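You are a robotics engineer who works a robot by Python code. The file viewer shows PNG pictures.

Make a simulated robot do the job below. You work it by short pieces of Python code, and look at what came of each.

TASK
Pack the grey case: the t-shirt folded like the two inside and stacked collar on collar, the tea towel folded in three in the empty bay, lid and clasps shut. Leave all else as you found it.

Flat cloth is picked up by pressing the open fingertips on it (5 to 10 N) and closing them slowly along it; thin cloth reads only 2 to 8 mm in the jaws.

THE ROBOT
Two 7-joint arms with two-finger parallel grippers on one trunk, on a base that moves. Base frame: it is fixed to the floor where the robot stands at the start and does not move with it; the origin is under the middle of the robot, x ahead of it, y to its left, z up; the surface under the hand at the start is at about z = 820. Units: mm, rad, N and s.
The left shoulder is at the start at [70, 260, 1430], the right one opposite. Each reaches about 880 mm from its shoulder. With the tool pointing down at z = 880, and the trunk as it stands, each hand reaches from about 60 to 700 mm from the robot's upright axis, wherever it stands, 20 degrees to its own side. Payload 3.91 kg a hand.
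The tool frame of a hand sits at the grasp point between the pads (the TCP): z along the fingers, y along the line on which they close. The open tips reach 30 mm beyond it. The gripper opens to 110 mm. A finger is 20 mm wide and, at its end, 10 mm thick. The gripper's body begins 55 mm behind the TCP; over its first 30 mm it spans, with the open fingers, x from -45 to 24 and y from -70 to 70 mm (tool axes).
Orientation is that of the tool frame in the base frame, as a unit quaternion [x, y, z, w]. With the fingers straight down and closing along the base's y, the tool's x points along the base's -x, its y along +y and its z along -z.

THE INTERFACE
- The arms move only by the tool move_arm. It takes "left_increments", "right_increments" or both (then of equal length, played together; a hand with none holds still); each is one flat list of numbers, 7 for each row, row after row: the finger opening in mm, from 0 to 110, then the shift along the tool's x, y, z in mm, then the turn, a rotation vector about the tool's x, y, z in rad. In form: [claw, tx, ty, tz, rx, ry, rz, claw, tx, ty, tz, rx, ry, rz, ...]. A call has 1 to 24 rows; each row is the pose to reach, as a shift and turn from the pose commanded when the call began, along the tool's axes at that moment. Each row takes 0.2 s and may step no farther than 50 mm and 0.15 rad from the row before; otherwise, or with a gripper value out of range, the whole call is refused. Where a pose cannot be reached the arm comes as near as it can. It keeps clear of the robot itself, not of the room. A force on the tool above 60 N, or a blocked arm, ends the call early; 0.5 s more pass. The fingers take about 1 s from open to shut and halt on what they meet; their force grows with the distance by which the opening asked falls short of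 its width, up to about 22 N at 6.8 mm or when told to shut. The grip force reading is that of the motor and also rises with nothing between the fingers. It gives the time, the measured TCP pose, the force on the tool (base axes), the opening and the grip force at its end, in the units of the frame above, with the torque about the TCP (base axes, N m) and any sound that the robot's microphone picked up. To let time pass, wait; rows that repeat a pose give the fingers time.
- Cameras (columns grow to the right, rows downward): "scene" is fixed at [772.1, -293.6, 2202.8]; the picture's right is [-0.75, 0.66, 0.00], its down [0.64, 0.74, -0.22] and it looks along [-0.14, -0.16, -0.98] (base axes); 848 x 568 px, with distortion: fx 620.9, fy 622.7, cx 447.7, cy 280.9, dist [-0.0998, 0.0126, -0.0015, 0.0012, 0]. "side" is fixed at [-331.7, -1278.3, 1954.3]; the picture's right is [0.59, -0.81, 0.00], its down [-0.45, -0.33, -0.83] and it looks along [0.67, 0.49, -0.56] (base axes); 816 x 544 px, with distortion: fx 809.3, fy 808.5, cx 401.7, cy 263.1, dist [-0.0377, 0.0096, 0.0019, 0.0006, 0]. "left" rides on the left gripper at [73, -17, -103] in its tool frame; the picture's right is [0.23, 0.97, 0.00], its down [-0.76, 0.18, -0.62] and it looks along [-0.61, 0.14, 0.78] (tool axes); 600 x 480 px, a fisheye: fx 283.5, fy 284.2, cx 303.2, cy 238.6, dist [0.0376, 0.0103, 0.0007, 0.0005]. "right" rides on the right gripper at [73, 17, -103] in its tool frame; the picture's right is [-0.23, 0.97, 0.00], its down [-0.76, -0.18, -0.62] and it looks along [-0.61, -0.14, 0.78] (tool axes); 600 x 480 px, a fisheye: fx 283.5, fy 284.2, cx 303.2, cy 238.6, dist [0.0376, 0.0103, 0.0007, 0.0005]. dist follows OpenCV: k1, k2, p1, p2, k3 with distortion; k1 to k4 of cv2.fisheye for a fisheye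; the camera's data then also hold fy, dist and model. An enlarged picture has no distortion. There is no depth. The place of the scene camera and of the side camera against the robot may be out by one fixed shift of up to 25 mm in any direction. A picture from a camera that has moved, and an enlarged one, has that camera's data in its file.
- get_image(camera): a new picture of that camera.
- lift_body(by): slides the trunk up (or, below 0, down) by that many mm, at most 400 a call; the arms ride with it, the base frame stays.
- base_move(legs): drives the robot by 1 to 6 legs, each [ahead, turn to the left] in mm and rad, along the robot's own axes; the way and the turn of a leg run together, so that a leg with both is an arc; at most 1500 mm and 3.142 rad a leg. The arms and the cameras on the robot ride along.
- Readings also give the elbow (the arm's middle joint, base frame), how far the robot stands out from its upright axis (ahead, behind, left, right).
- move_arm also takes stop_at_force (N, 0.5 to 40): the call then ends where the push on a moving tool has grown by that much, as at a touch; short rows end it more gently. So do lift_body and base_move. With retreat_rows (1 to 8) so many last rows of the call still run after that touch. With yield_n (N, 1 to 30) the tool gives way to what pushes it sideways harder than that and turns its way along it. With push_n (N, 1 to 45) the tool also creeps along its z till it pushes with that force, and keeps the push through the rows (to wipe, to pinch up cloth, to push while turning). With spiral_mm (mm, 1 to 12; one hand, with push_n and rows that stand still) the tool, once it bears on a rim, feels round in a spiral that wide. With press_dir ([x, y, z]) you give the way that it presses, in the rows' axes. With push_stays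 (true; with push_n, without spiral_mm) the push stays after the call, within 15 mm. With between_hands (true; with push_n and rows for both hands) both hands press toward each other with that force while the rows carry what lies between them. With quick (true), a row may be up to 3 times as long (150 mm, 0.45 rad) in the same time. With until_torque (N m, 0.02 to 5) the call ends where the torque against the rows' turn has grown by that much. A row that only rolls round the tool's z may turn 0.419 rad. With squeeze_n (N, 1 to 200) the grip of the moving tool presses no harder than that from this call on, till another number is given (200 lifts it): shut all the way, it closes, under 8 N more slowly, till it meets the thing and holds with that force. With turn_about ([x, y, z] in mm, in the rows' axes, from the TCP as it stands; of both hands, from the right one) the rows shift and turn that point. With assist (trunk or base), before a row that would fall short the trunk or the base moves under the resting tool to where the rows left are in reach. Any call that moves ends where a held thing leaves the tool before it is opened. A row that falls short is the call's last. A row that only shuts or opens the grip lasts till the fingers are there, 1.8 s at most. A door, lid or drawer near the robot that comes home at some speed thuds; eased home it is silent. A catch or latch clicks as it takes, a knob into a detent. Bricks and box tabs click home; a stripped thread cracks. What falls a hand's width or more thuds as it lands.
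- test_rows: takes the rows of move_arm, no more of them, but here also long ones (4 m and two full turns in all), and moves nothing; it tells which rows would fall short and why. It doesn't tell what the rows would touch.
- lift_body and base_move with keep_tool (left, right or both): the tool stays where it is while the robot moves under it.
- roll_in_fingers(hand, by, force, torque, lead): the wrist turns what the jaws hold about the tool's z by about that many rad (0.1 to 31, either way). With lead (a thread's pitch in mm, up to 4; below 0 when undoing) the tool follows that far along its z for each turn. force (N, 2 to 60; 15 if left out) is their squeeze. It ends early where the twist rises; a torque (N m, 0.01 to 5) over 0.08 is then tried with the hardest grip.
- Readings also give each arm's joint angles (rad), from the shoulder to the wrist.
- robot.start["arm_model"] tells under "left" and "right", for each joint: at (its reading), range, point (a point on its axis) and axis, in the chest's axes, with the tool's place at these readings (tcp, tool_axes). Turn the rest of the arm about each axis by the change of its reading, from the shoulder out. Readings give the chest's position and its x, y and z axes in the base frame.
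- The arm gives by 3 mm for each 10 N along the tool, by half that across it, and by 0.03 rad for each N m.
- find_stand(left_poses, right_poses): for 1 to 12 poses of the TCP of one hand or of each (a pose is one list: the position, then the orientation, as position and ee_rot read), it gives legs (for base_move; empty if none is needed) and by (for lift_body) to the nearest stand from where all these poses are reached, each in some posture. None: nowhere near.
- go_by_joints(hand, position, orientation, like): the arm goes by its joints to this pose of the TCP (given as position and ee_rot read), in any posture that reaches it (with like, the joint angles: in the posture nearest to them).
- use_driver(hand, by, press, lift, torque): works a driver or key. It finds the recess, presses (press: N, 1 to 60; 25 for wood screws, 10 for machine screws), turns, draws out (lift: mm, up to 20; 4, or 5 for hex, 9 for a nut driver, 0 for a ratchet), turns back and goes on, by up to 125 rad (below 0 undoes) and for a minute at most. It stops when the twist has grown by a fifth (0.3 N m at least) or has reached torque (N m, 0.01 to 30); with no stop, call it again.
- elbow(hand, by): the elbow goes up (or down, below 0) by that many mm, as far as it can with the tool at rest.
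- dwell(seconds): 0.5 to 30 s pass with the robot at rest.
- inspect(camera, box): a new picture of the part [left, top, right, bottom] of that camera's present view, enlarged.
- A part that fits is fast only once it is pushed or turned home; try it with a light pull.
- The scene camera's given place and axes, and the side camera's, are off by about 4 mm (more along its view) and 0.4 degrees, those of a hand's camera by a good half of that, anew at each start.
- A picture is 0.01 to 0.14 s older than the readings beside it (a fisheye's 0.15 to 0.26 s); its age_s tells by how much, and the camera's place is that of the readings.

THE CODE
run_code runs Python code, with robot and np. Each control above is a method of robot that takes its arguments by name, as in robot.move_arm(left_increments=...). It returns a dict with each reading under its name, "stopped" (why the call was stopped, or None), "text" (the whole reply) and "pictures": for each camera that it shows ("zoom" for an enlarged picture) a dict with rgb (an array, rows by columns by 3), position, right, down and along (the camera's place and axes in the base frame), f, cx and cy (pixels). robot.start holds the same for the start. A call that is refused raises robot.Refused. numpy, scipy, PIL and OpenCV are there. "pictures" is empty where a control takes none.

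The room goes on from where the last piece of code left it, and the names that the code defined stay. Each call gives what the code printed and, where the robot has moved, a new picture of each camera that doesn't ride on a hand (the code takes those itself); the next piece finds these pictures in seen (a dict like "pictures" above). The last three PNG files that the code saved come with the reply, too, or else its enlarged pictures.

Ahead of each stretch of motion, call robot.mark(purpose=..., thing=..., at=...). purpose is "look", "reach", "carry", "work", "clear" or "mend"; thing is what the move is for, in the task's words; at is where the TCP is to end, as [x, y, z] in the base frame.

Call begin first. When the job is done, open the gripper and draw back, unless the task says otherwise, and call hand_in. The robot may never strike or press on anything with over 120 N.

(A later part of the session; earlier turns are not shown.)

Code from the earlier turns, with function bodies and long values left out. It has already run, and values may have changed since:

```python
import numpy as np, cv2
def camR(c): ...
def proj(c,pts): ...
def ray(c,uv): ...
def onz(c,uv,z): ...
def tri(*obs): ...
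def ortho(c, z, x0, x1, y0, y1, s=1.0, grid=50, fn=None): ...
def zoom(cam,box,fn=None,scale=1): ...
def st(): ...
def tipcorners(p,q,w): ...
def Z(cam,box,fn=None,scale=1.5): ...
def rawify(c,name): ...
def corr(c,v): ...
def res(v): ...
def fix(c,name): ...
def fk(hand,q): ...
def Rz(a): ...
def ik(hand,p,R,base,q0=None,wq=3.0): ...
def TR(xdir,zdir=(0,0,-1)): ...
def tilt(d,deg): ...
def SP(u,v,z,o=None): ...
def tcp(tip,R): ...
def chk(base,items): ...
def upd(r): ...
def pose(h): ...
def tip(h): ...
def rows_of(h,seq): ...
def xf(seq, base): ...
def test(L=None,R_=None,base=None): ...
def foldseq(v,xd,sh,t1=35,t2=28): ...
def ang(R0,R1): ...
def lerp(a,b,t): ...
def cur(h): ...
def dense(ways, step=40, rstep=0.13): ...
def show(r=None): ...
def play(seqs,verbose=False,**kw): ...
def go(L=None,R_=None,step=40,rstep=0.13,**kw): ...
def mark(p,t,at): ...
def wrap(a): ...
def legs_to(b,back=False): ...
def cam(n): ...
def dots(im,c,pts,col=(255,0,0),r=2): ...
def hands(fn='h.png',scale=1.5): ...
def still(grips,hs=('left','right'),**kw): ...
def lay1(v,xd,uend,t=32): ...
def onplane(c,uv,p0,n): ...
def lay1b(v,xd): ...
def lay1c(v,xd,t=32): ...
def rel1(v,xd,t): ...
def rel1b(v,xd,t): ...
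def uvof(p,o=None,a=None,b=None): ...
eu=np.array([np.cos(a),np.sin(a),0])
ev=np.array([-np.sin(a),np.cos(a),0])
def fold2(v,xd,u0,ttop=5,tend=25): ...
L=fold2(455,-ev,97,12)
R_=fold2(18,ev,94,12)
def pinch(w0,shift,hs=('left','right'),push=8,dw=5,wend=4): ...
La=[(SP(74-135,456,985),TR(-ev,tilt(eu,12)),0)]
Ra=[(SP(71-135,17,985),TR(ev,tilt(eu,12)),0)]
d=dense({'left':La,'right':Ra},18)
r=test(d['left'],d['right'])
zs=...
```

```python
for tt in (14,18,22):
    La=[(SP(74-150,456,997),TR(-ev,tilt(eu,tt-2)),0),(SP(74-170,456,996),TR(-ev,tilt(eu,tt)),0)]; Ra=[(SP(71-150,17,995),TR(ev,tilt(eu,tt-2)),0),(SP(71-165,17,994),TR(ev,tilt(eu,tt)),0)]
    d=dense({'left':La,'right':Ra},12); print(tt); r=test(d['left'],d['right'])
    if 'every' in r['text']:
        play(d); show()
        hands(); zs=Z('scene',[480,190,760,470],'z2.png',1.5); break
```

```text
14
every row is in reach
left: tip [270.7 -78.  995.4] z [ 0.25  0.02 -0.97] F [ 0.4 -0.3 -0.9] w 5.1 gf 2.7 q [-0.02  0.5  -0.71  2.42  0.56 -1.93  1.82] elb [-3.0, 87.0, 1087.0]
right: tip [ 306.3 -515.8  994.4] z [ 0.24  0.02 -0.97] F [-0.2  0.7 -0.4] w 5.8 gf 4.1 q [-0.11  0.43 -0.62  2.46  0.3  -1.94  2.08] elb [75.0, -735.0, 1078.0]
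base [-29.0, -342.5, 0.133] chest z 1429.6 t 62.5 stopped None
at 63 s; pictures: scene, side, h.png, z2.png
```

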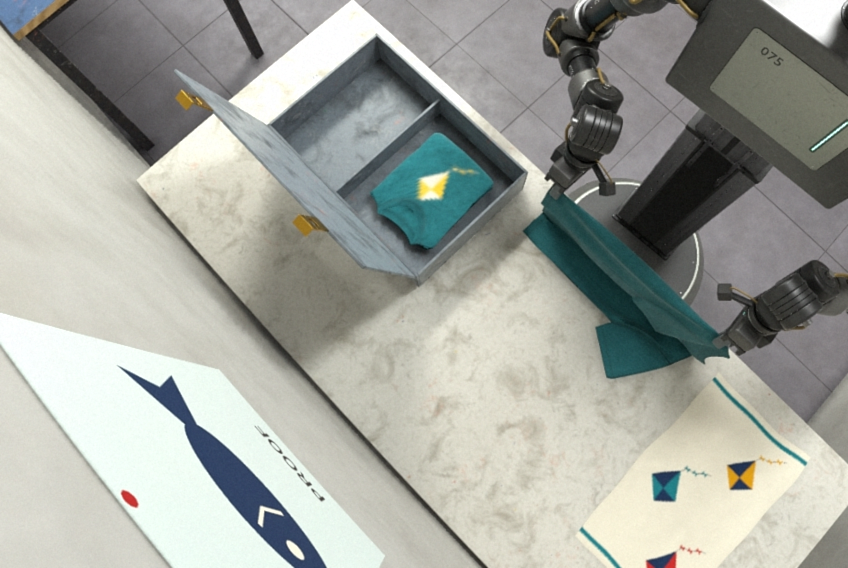

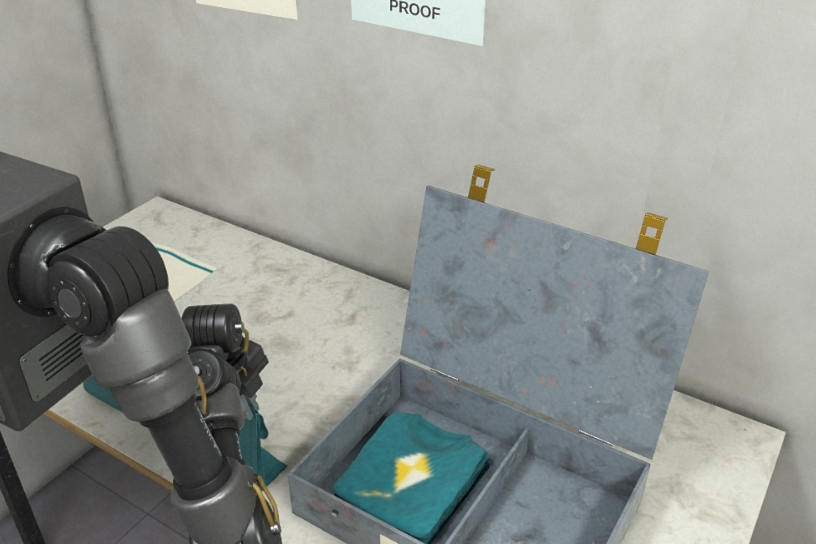

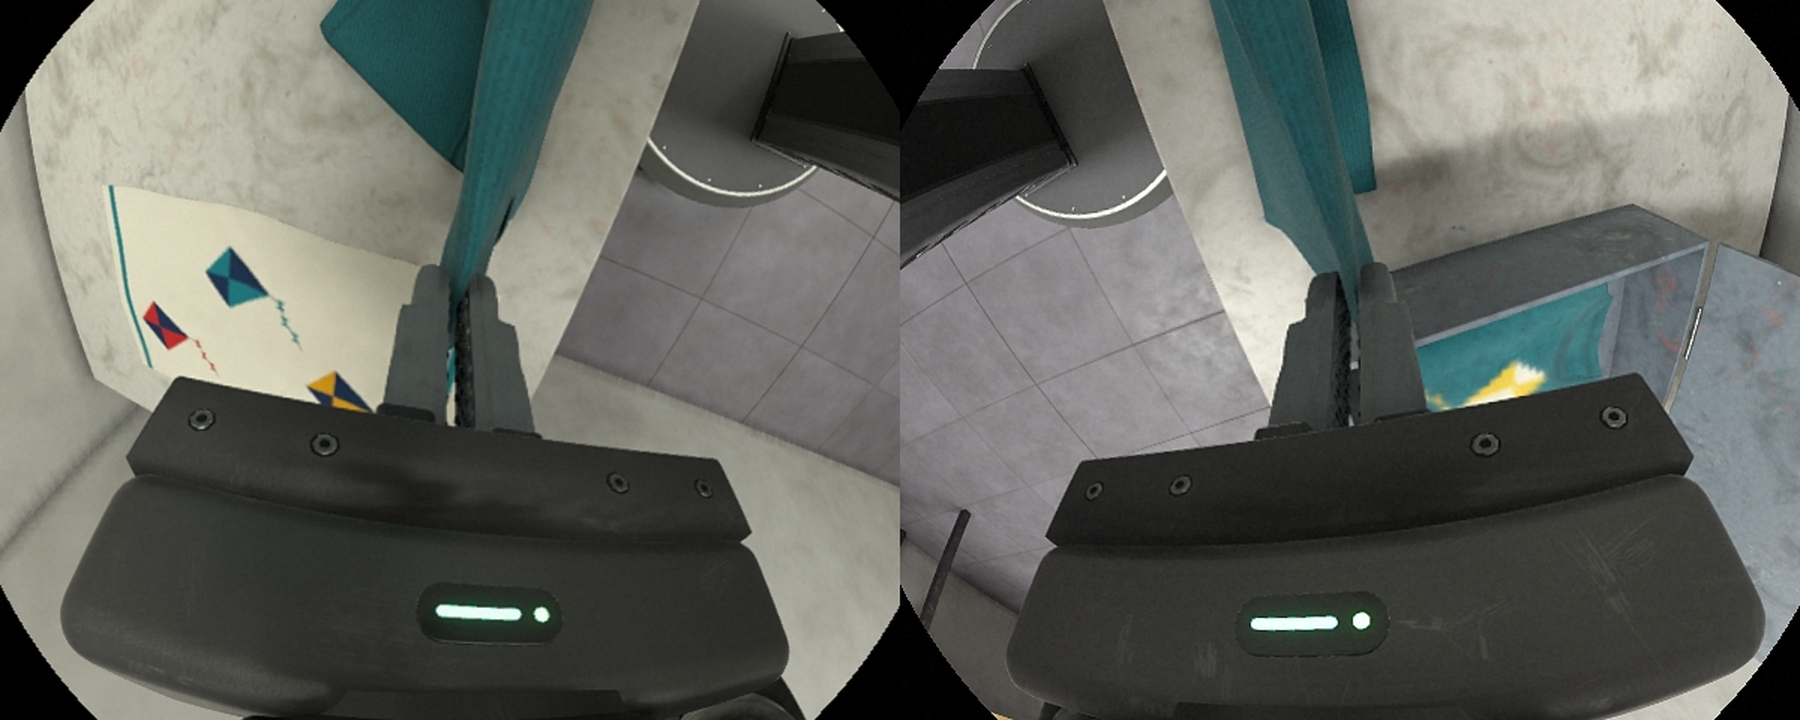

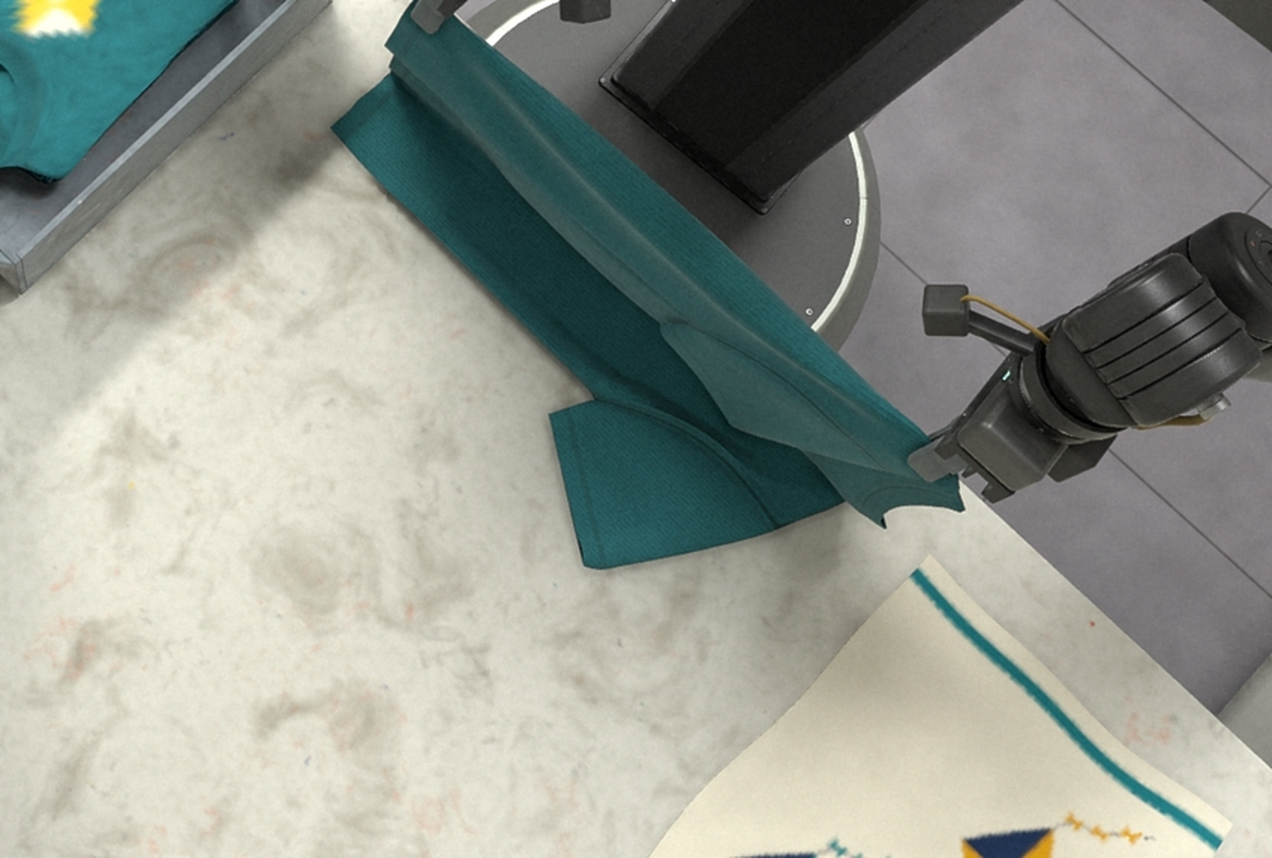

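```python
def lay2(v,xd,du): return [(SP(-90+du,v,977),TR(xd,tilt(eu,11)),0),(SP(-48+du,v,950),TR(xd,tilt(eu,5)),0),(SP(2+du,v,890),TR(xd,tilt(-eu,6)),0),(SP(45+du,v,857),TR(xd,tilt(-eu,17)),0),(SP(76+du,v,836),TR(xd,tilt(-eu,25)),0)]
La=lay2(456,-ev,0); Ra=lay2(17,ev,-3)
d=dense({'left':La,'right':Ra},18); print(len(d['left'])); r=test(d['left'],d['right'])
if 'every' in r['text']:
    mark('work','t-shirt',La[-1][0]+[0,0,27])
    go(La[:3],Ra[:3],step=18); show()
    hands(); zs=Z('scene',[480,190,760,470],'z2.png',1.5); Z('side',[225,360,365,500],'z1.png',1.3)
```

```text
17
every row is in reach
left: tip [368.1 -71.8 889.7] z [-0.11 -0.01 -0.99] F [ 0.1 -0.1  0. ] w 4.9 gf 3.1 q [ 0.2   0.14 -0.46  1.66  0.7  -1.98  1.27] elb [100.0, -23.0, 1067.0]
right: tip [ 398.2 -509.3  889.4] z [-0.1  -0.01 -0.99] F [-0.1  0.  -0.9] w 5.8 gf 4.0 q [ 0.1   0.12 -0.37  1.77  0.51 -1.97  1.49] elb [143.0, -620.0, 1058.0]
base [-29.0, -342.4, 0.133] chest z 1429.6 t 66.4 stopped None
at 67 s; pictures: scene, side, h.png, z2.png, z1.png
```

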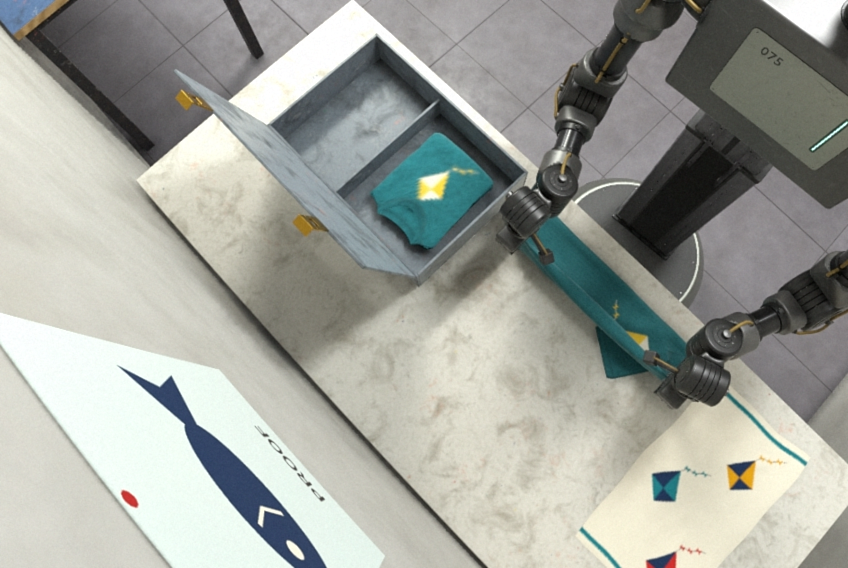

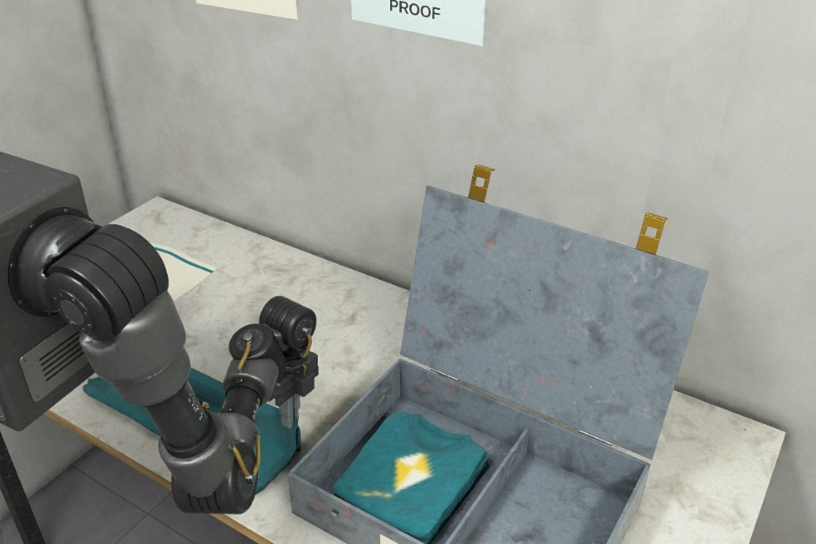

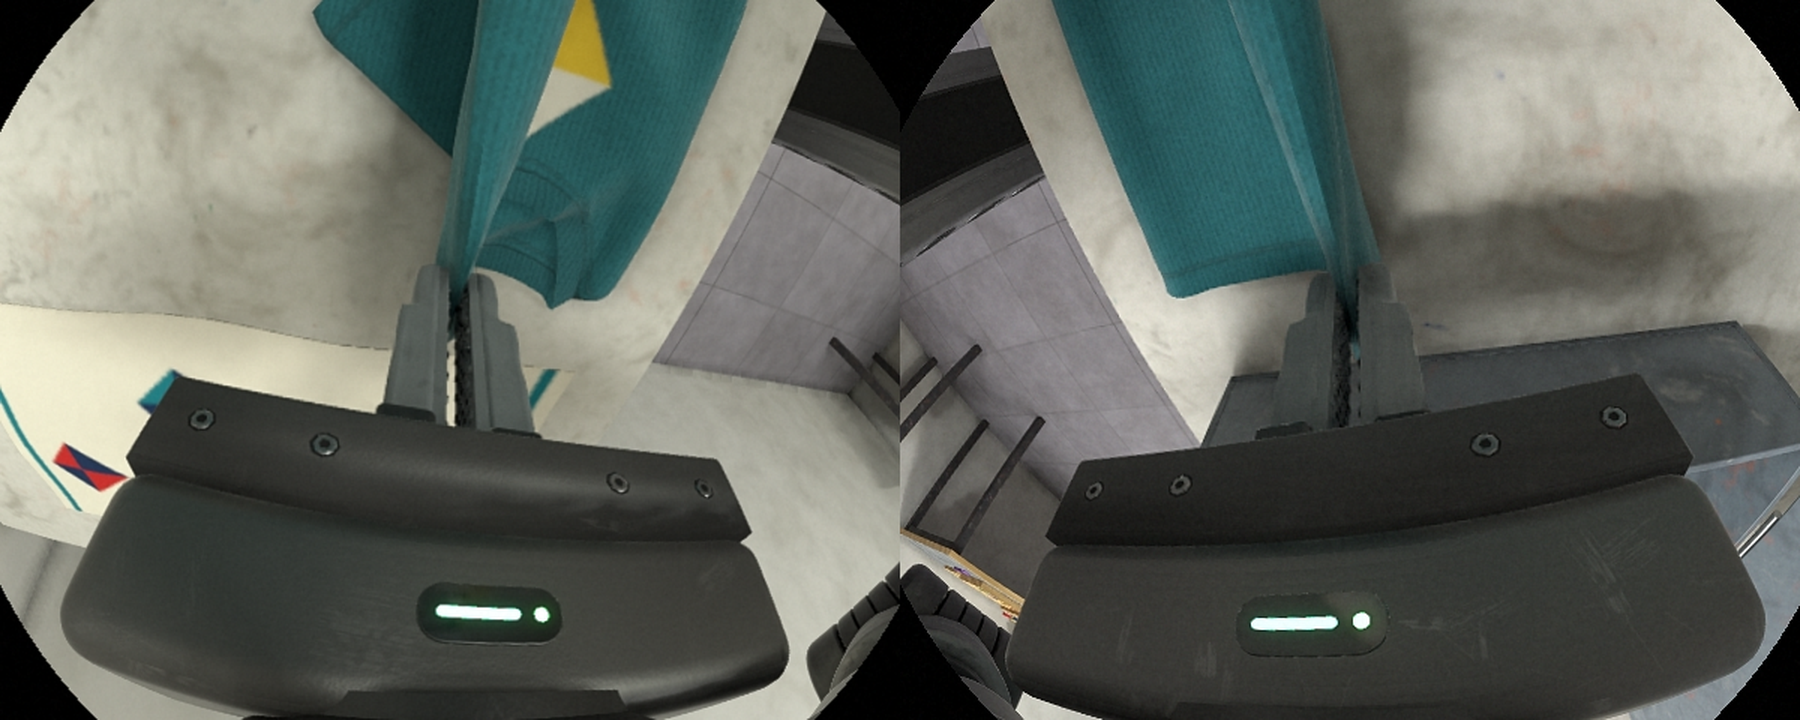

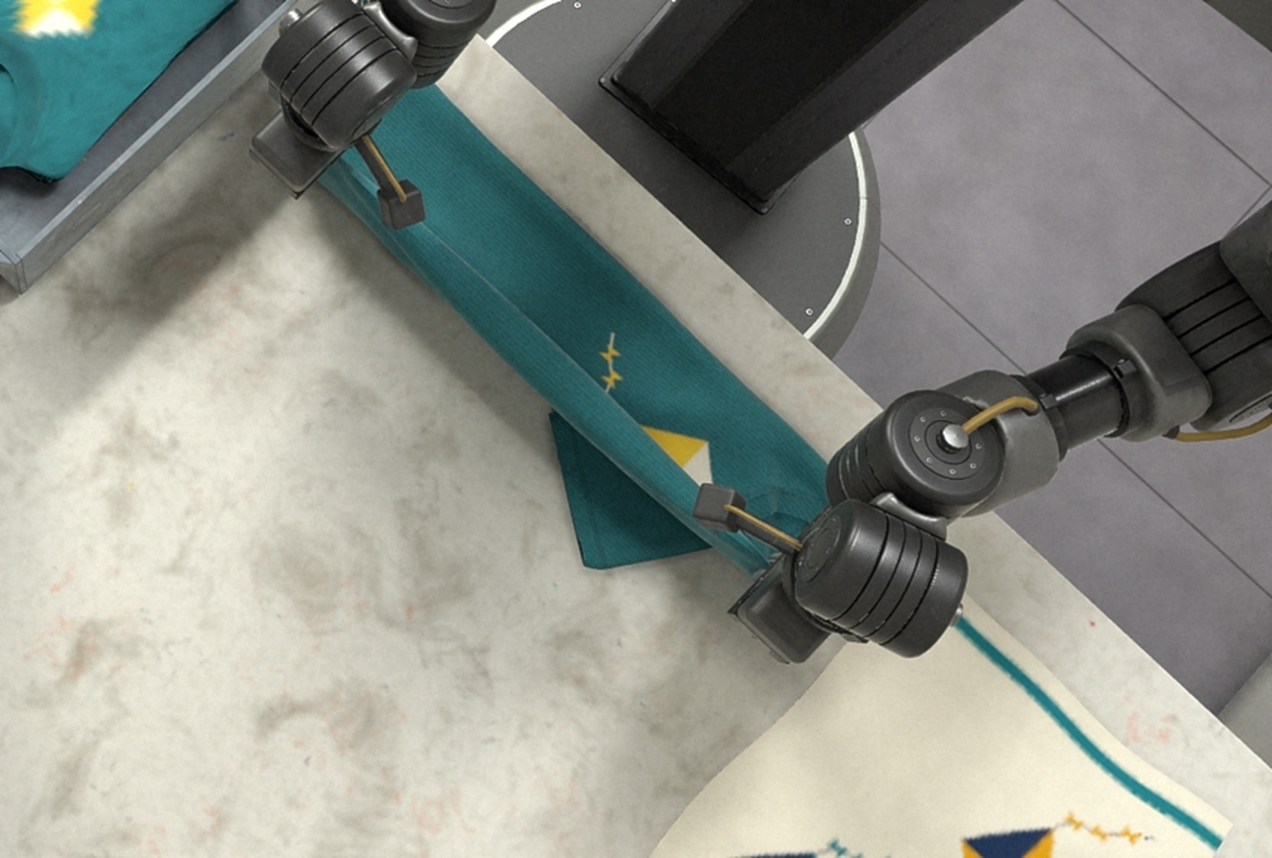

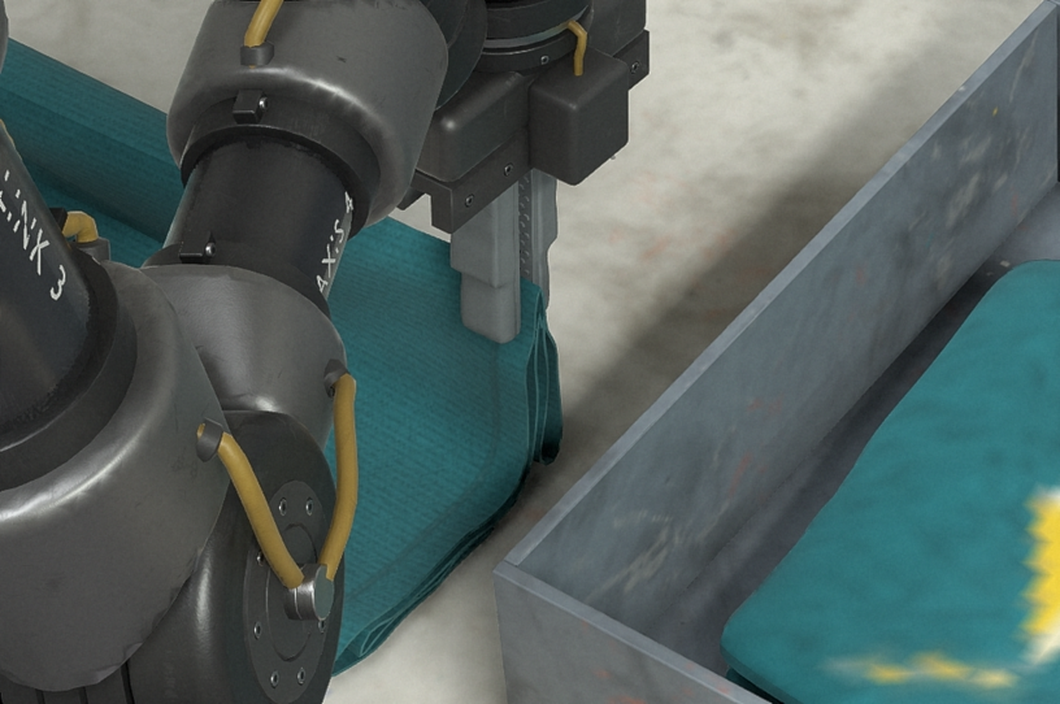

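```python
La2=[(SP(14,456,876),TR(-ev,tilt(-eu,9)),0)]+La[3:]; Ra2=[(SP(11,17,876),TR(ev,tilt(-eu,9)),0)]+Ra[3:]
d=dense({'left':La2,'right':Ra2},15); r=test(d['left'],d['right'])
if 'every' in r['text']:
    play(d); show()
    hands(); zs=Z('scene',[460,190,740,470],'z2.png',1.5); Z('side',[225,360,365,500],'z1.png',1.3)
```

```text
every row is in reach
left: tip [441.2 -65.4 836.5] z [-0.42 -0.04 -0.91] F [-0.4  0.   0.2] w 5.1 gf 3.4 q [ 0.62 -0.08 -0.18  0.69  0.52 -1.77  1.17] elb [250.0, -82.0, 1141.0]
right: tip [ 471.9 -503.   836.4] z [-0.42 -0.03 -0.91] F [ 0.3 -0.3 -0.1] w 5.8 gf 3.8 q [ 0.49 -0.04 -0.15  0.92  0.42 -1.87  1.34] elb [273.0, -546.0, 1111.0]
base [-29.1, -342.5, 0.133] chest z 1429.7 t 69.2 stopped None
at 69 s; pictures: scene, side, h.png, z2.png, z1.png
```

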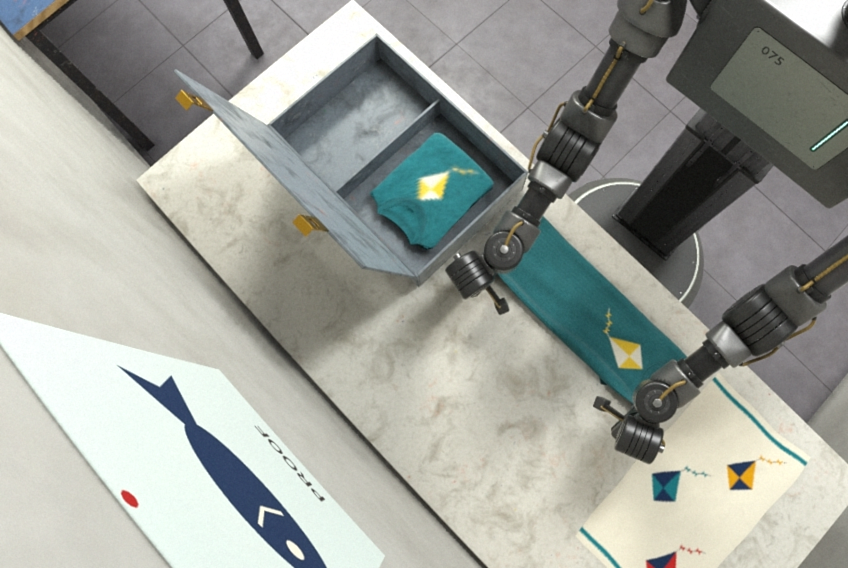

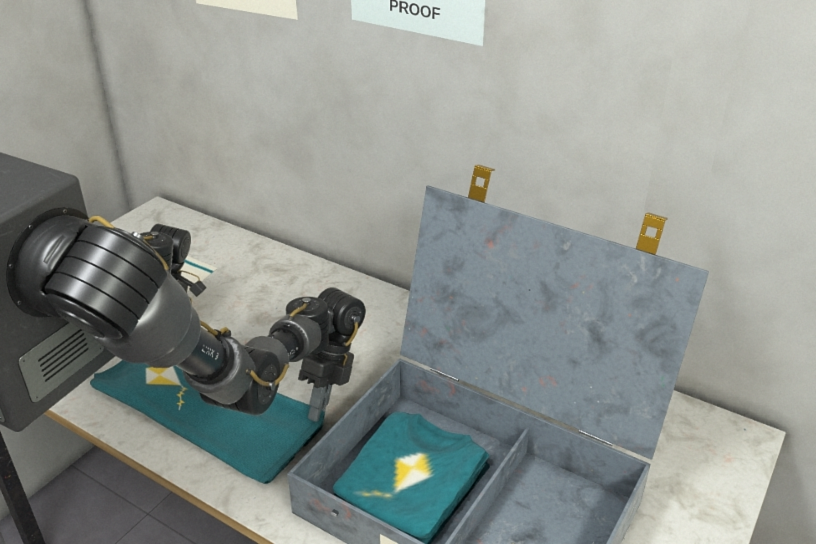

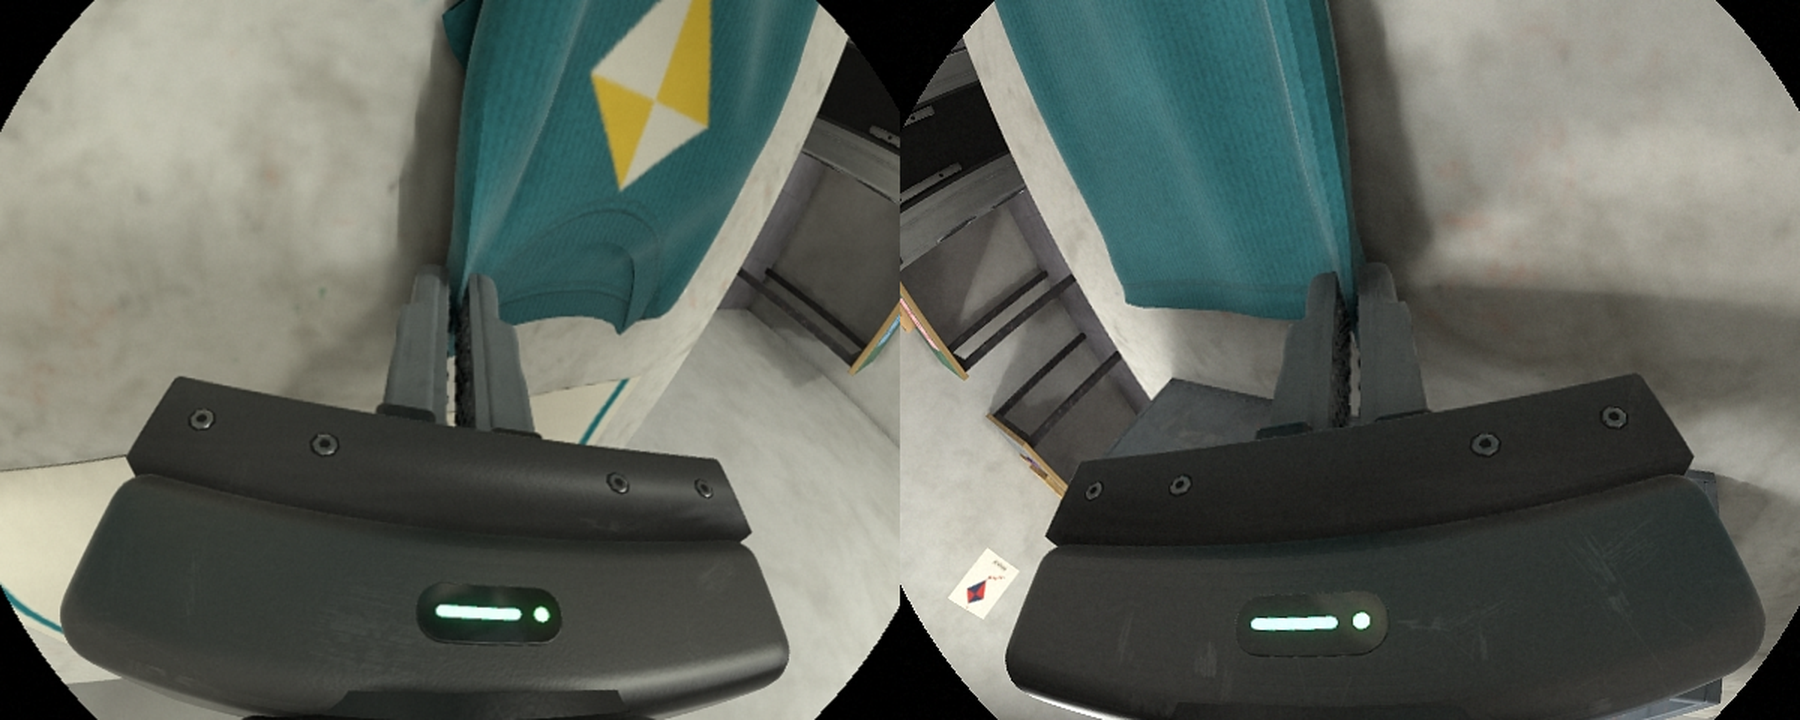

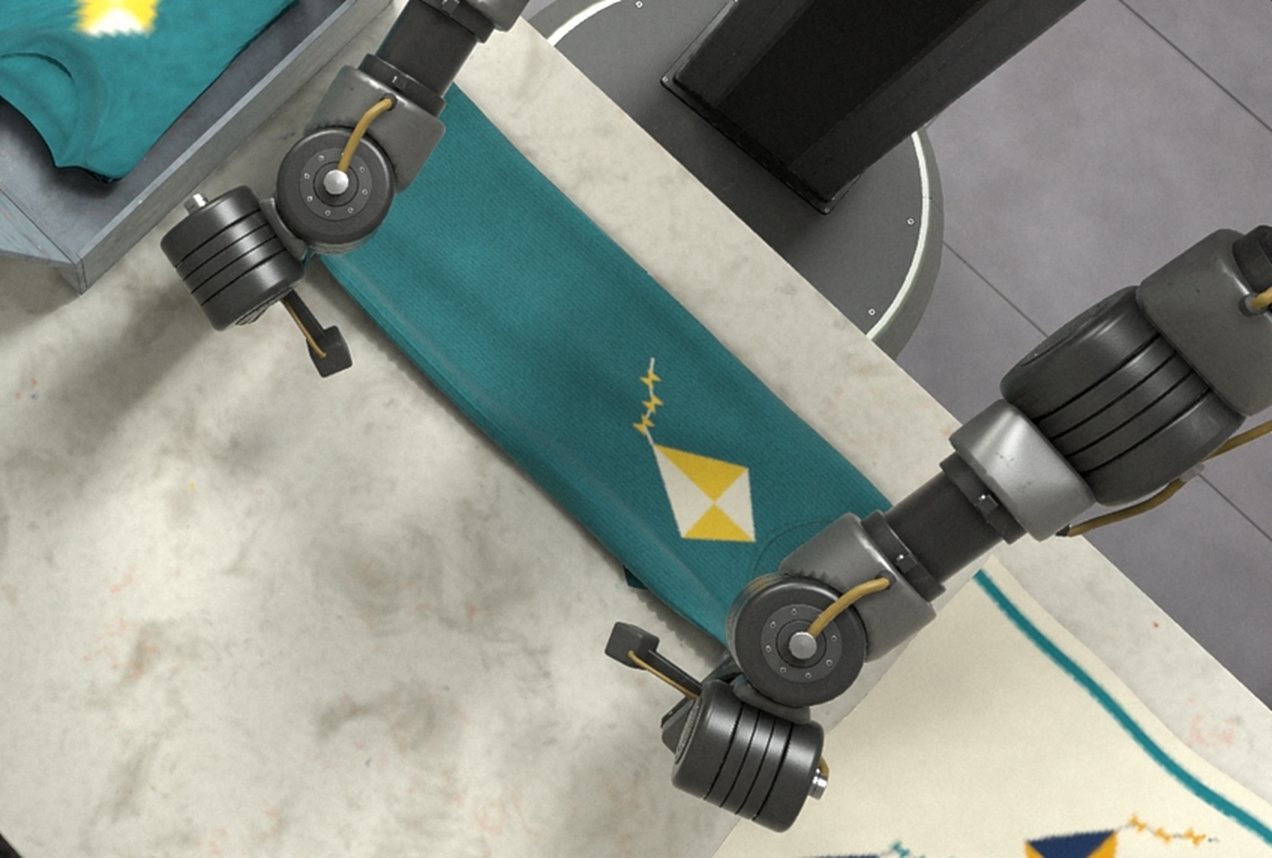

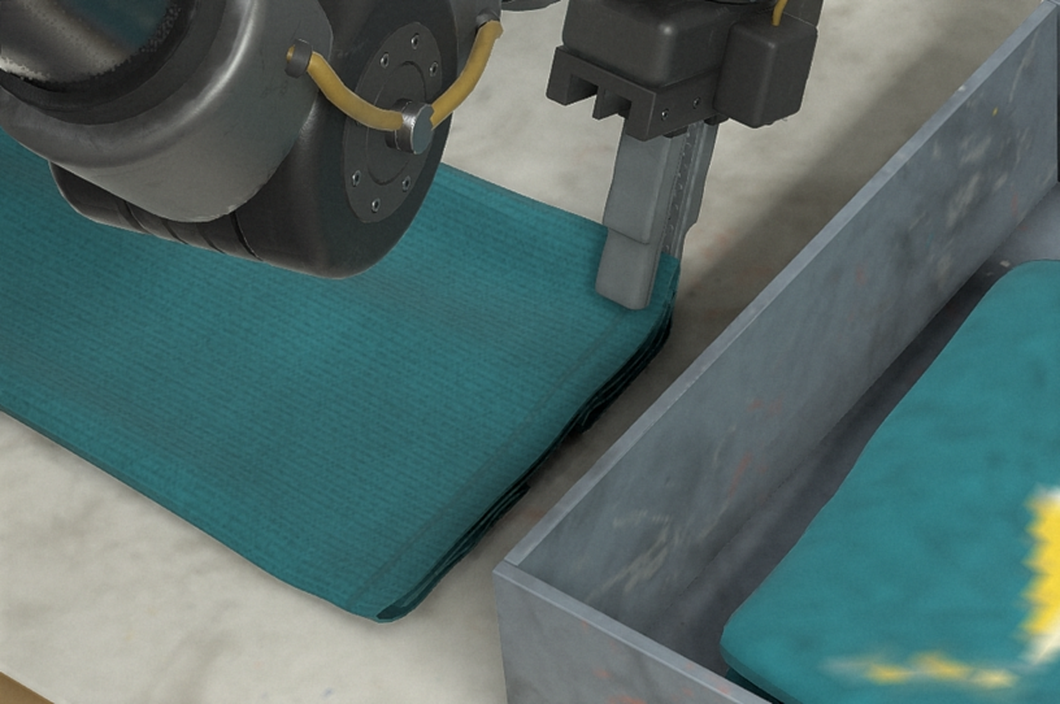

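```python
def rel2(v,xd,u): return [(SP(u+1,v,837),TR(xd,tilt(-eu,25)),24),(SP(u+1,v,837),TR(xd,tilt(-eu,25)),24),(SP(u+14,v,850),TR(xd,tilt(-eu,21)),24),(SP(u+24,v,868),TR(xd,tilt(-eu,14)),24),(SP(u+24,v,905),TR(xd,tilt(-eu,2)),36)]
La=rel2(456,-ev,76); Ra=rel2(17,ev,73)
d=dense({'left':La,'right':Ra},20); r=test(d['left'],d['right'])
if 'every' in r['text']:
    mark('clear','t-shirt',La[-1][0]+[0,0,30])
    play(d); show()
    cl,cr=hands(); zs=Z('scene',[460,190,740,470],'z2.png',1.5); zd=Z('side',[70,330,350,500],'z1.png',1.8)
```

```text
every row is in reach
left: tip [465.4 -64.  904.6] z [-0.04  0.   -1.  ] F [ 0.  -0.4  0. ] w 36.0 gf 0.1 q [ 0.4   0.04 -0.36  1.39  0.68 -1.86  1.17] elb [177.0, -52.0, 1093.0]
right: tip [ 496.  -501.2  905.3] z [-0.03 -0.   -1.  ] F [-0.2 -0.6 -0.3] w 35.7 gf 0.1 q [ 0.31  0.06 -0.29  1.53  0.5  -1.88  1.4 ] elb [215.0, -586.0, 1078.0]
base [-29.1, -342.5, 0.133] chest z 1429.6 t 71.8 stopped None
at 72 s; pictures: scene, side, h.png, z2.png, z1.png
```

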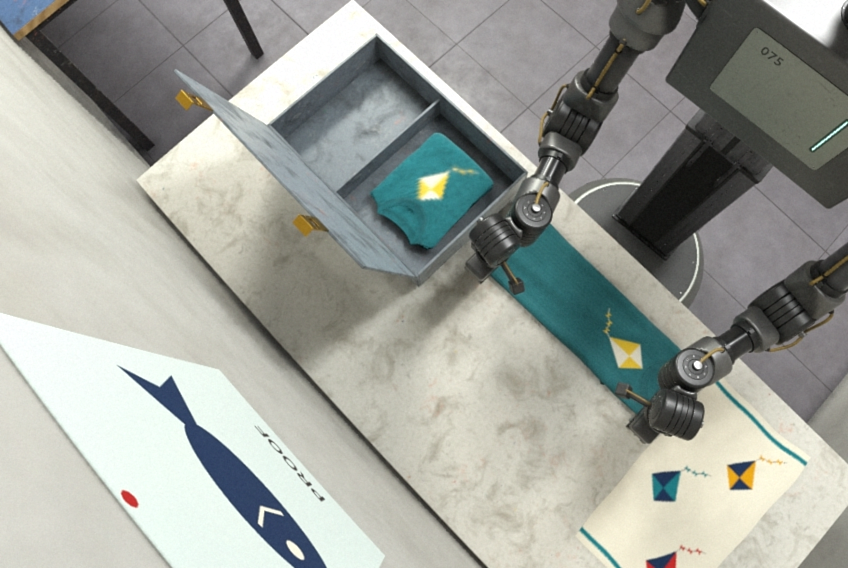

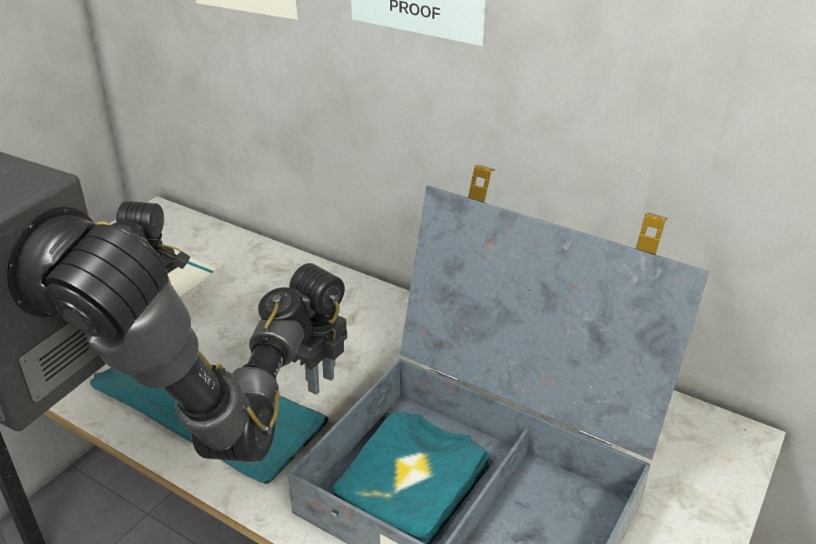

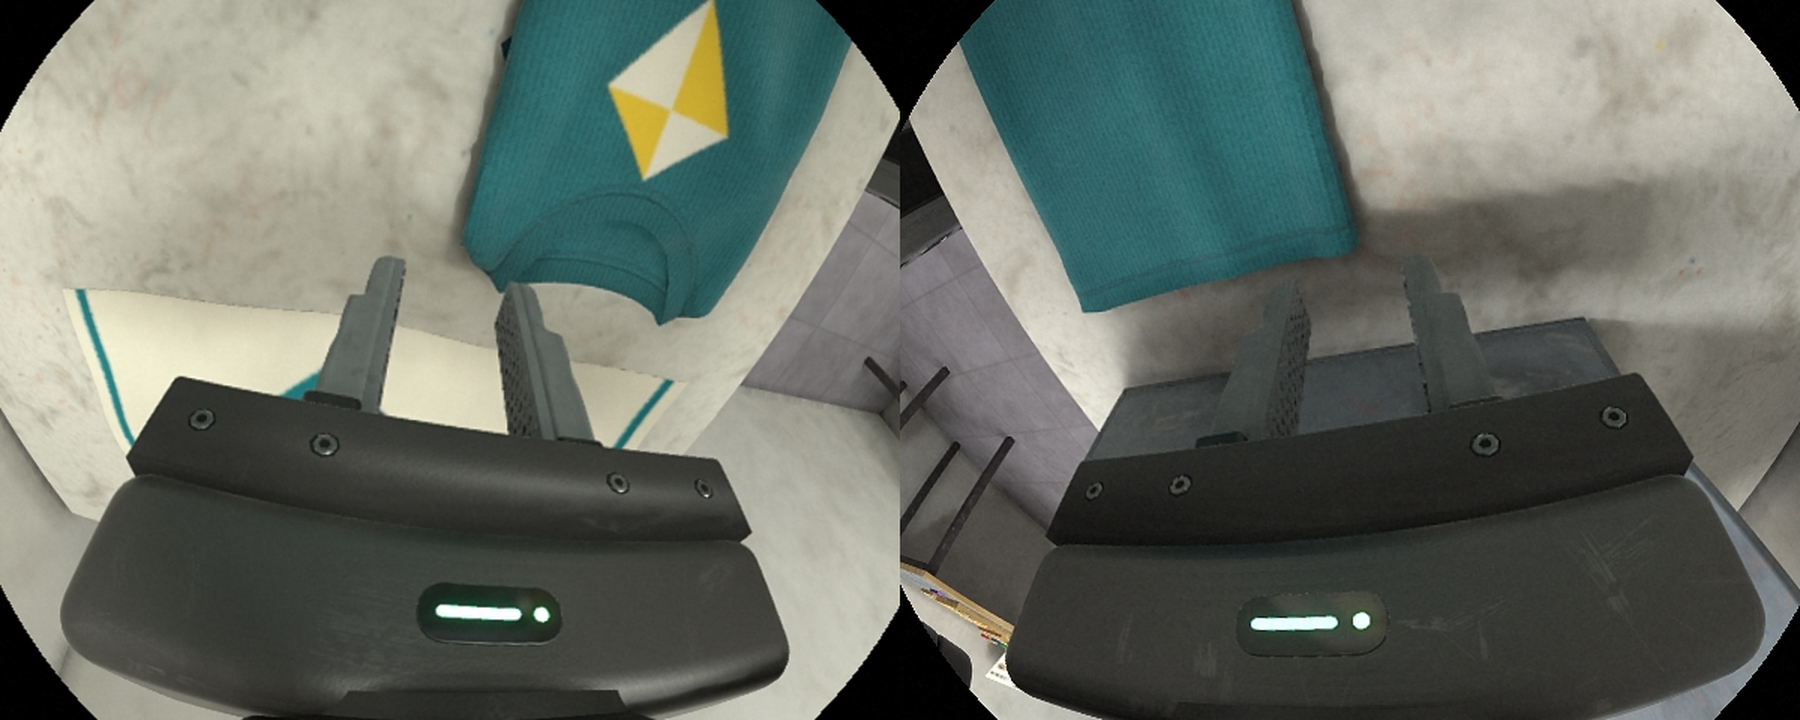

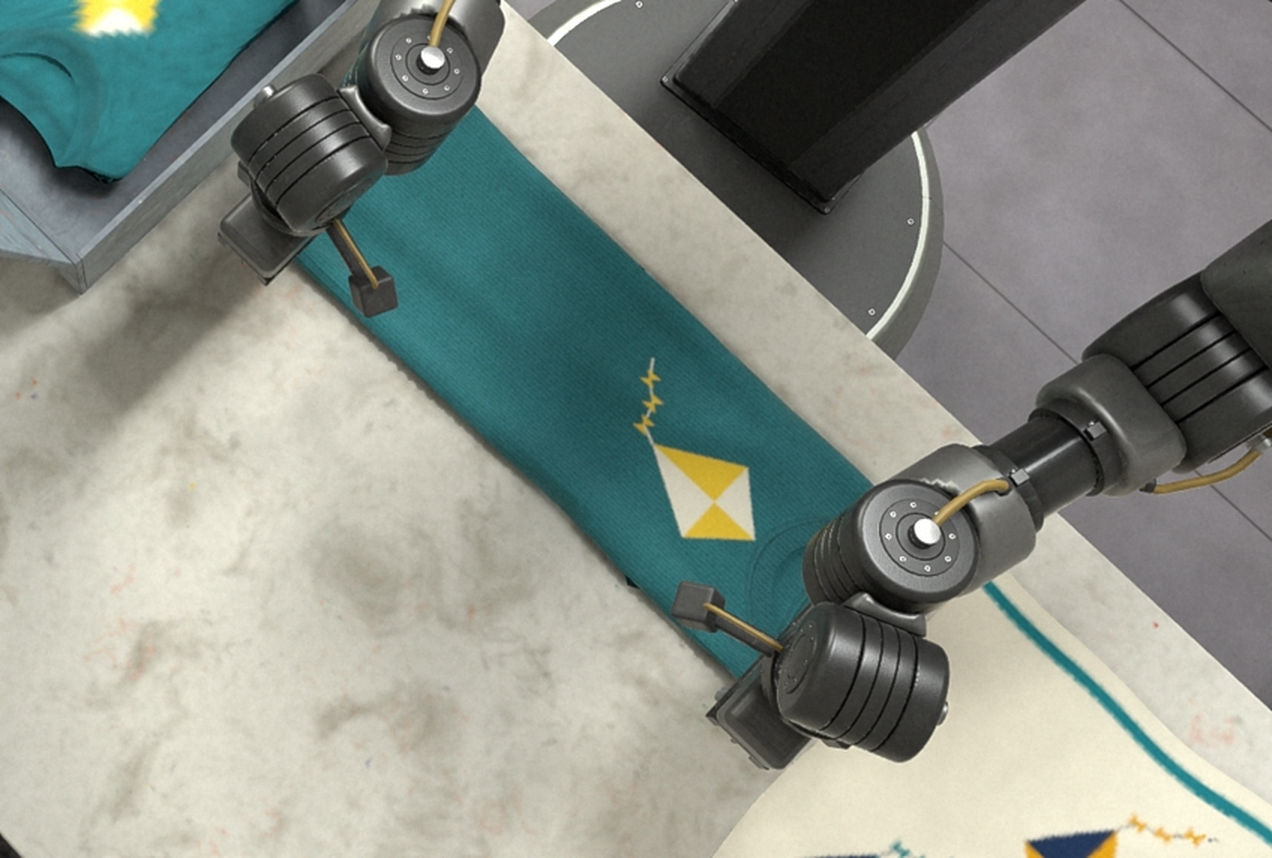

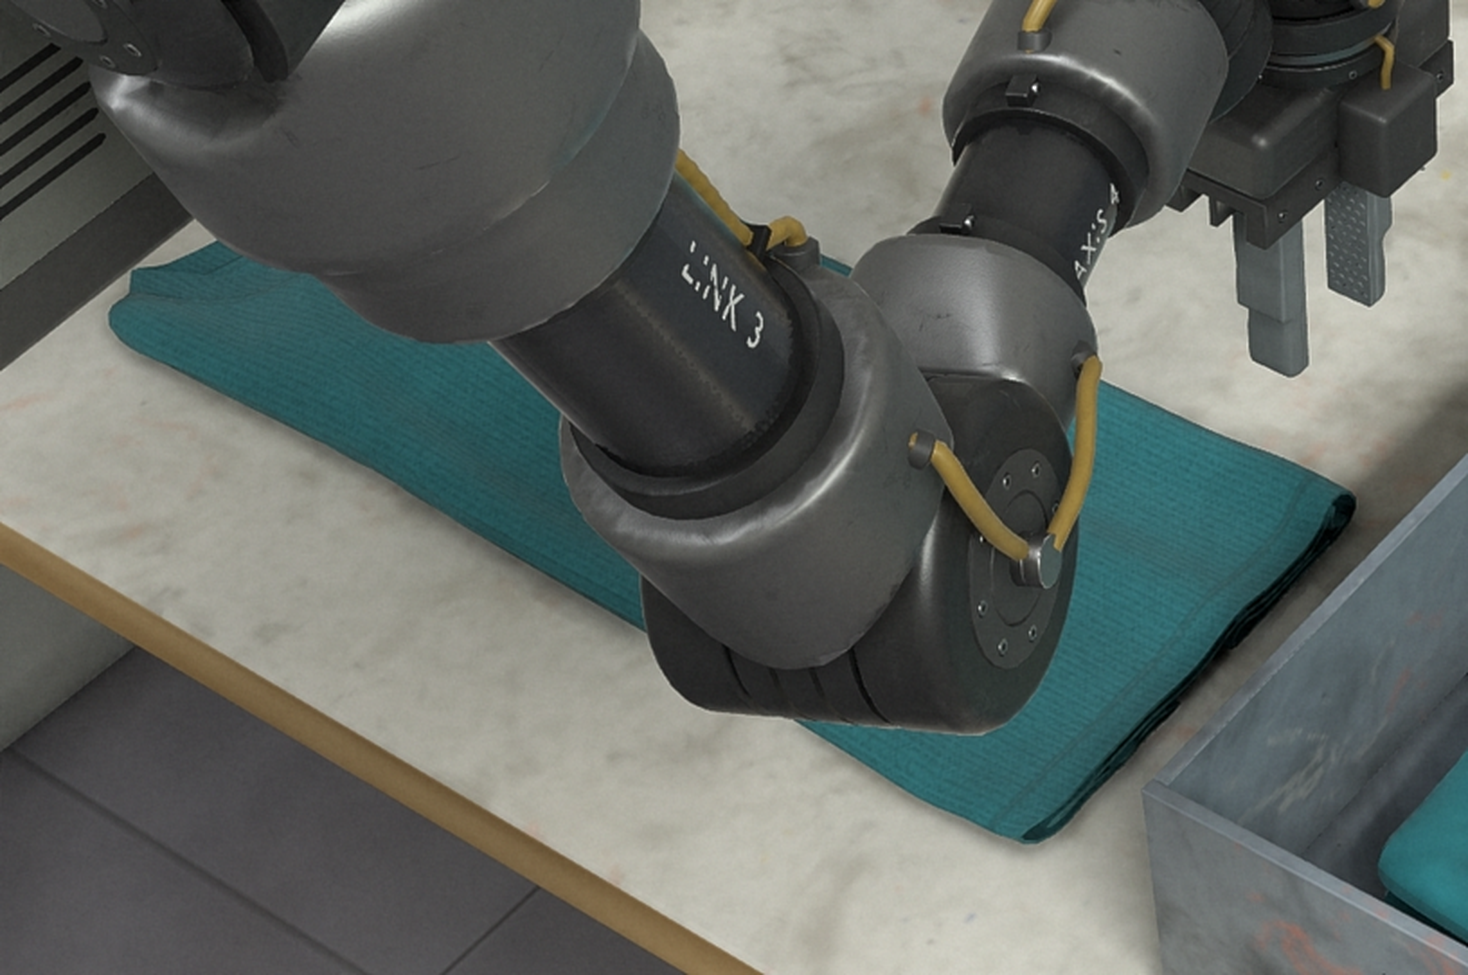

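```python
for k,uv in {'near a':(480,110),'near b':(560,192),'near c':(650,272),'near d':(760,378),'near e':(868,480),'far a':(300,263),'far b':(400,360),'far c':(480,436),'far d':(560,505),'far e':(630,580),'far f':(738,678),'kite c':(714,498),'tail':(653,358)}.items(): p=onz(zs,uv,828); print(k,p.round(1),uvof(p))
for k,uv in {'collar near':(661,325),'collar far':(501,292),'sh far':(463,245),'sh near':(707,314)}.items(): p=onz(cl,np.array(uv)/1.5,828); print(k,p.round(1),uvof(p))
for k,uv in {'hem near':(1084-900,311),'hem far':(1354-900,250)}.items(): p=onz(cr,np.array(uv)/1.5,828); print(k,p.round(1),uvof(p))
ortho(zs,828,200,620,-600,20,2,20,'o1.png');
```

```text
near a [ 302.5 -495.   828. ] (-95.6, 38.3)
near b [ 300.9 -406.2  828. ] (-90.4, 126.9)
near c [ 292.4 -315.4  828. ] (-91.9, 218.2)
near d [ 286.7 -202.3  828. ] (-88.9, 331.3)
near e [280.1 -95.2 828. ] (-87.2, 438.6)
far a [ 490.1 -495.   828. ] (91.4, 23.9)
far b [ 482.9 -389.4  828. ] (92.3, 129.8)
far c [ 476.4 -307.6  828. ] (92.1, 211.8)
far d [ 466.5 -231.1  828. ] (88.1, 288.8)
far e [ 465.3 -157.5  828. ] (92.6, 362.3)
far f [454.7 -55.5 828. ] (89.9, 464.8)
kite c [ 376.3 -160.3  828. ] (3.6, 366.3)
tail [ 337.1 -265.9  828. ] (-43.5, 264.1)
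collar near [312.7 -38.  828. ] (-50.4, 493.1)
collar far [423.7 -28.4 828. ] (61.0, 494.2)
sh far [453.6 -49.9 828. ] (89.2, 470.5)
sh near [283.3 -56.7 828. ] (-81.2, 476.7)
hem near [ 304.3 -530.5  828. ] (-96.5, 2.7)
hem far [ 490.2 -519.9  828. ] (89.6, -0.9)
at 72 s; pictures: o1.png
```

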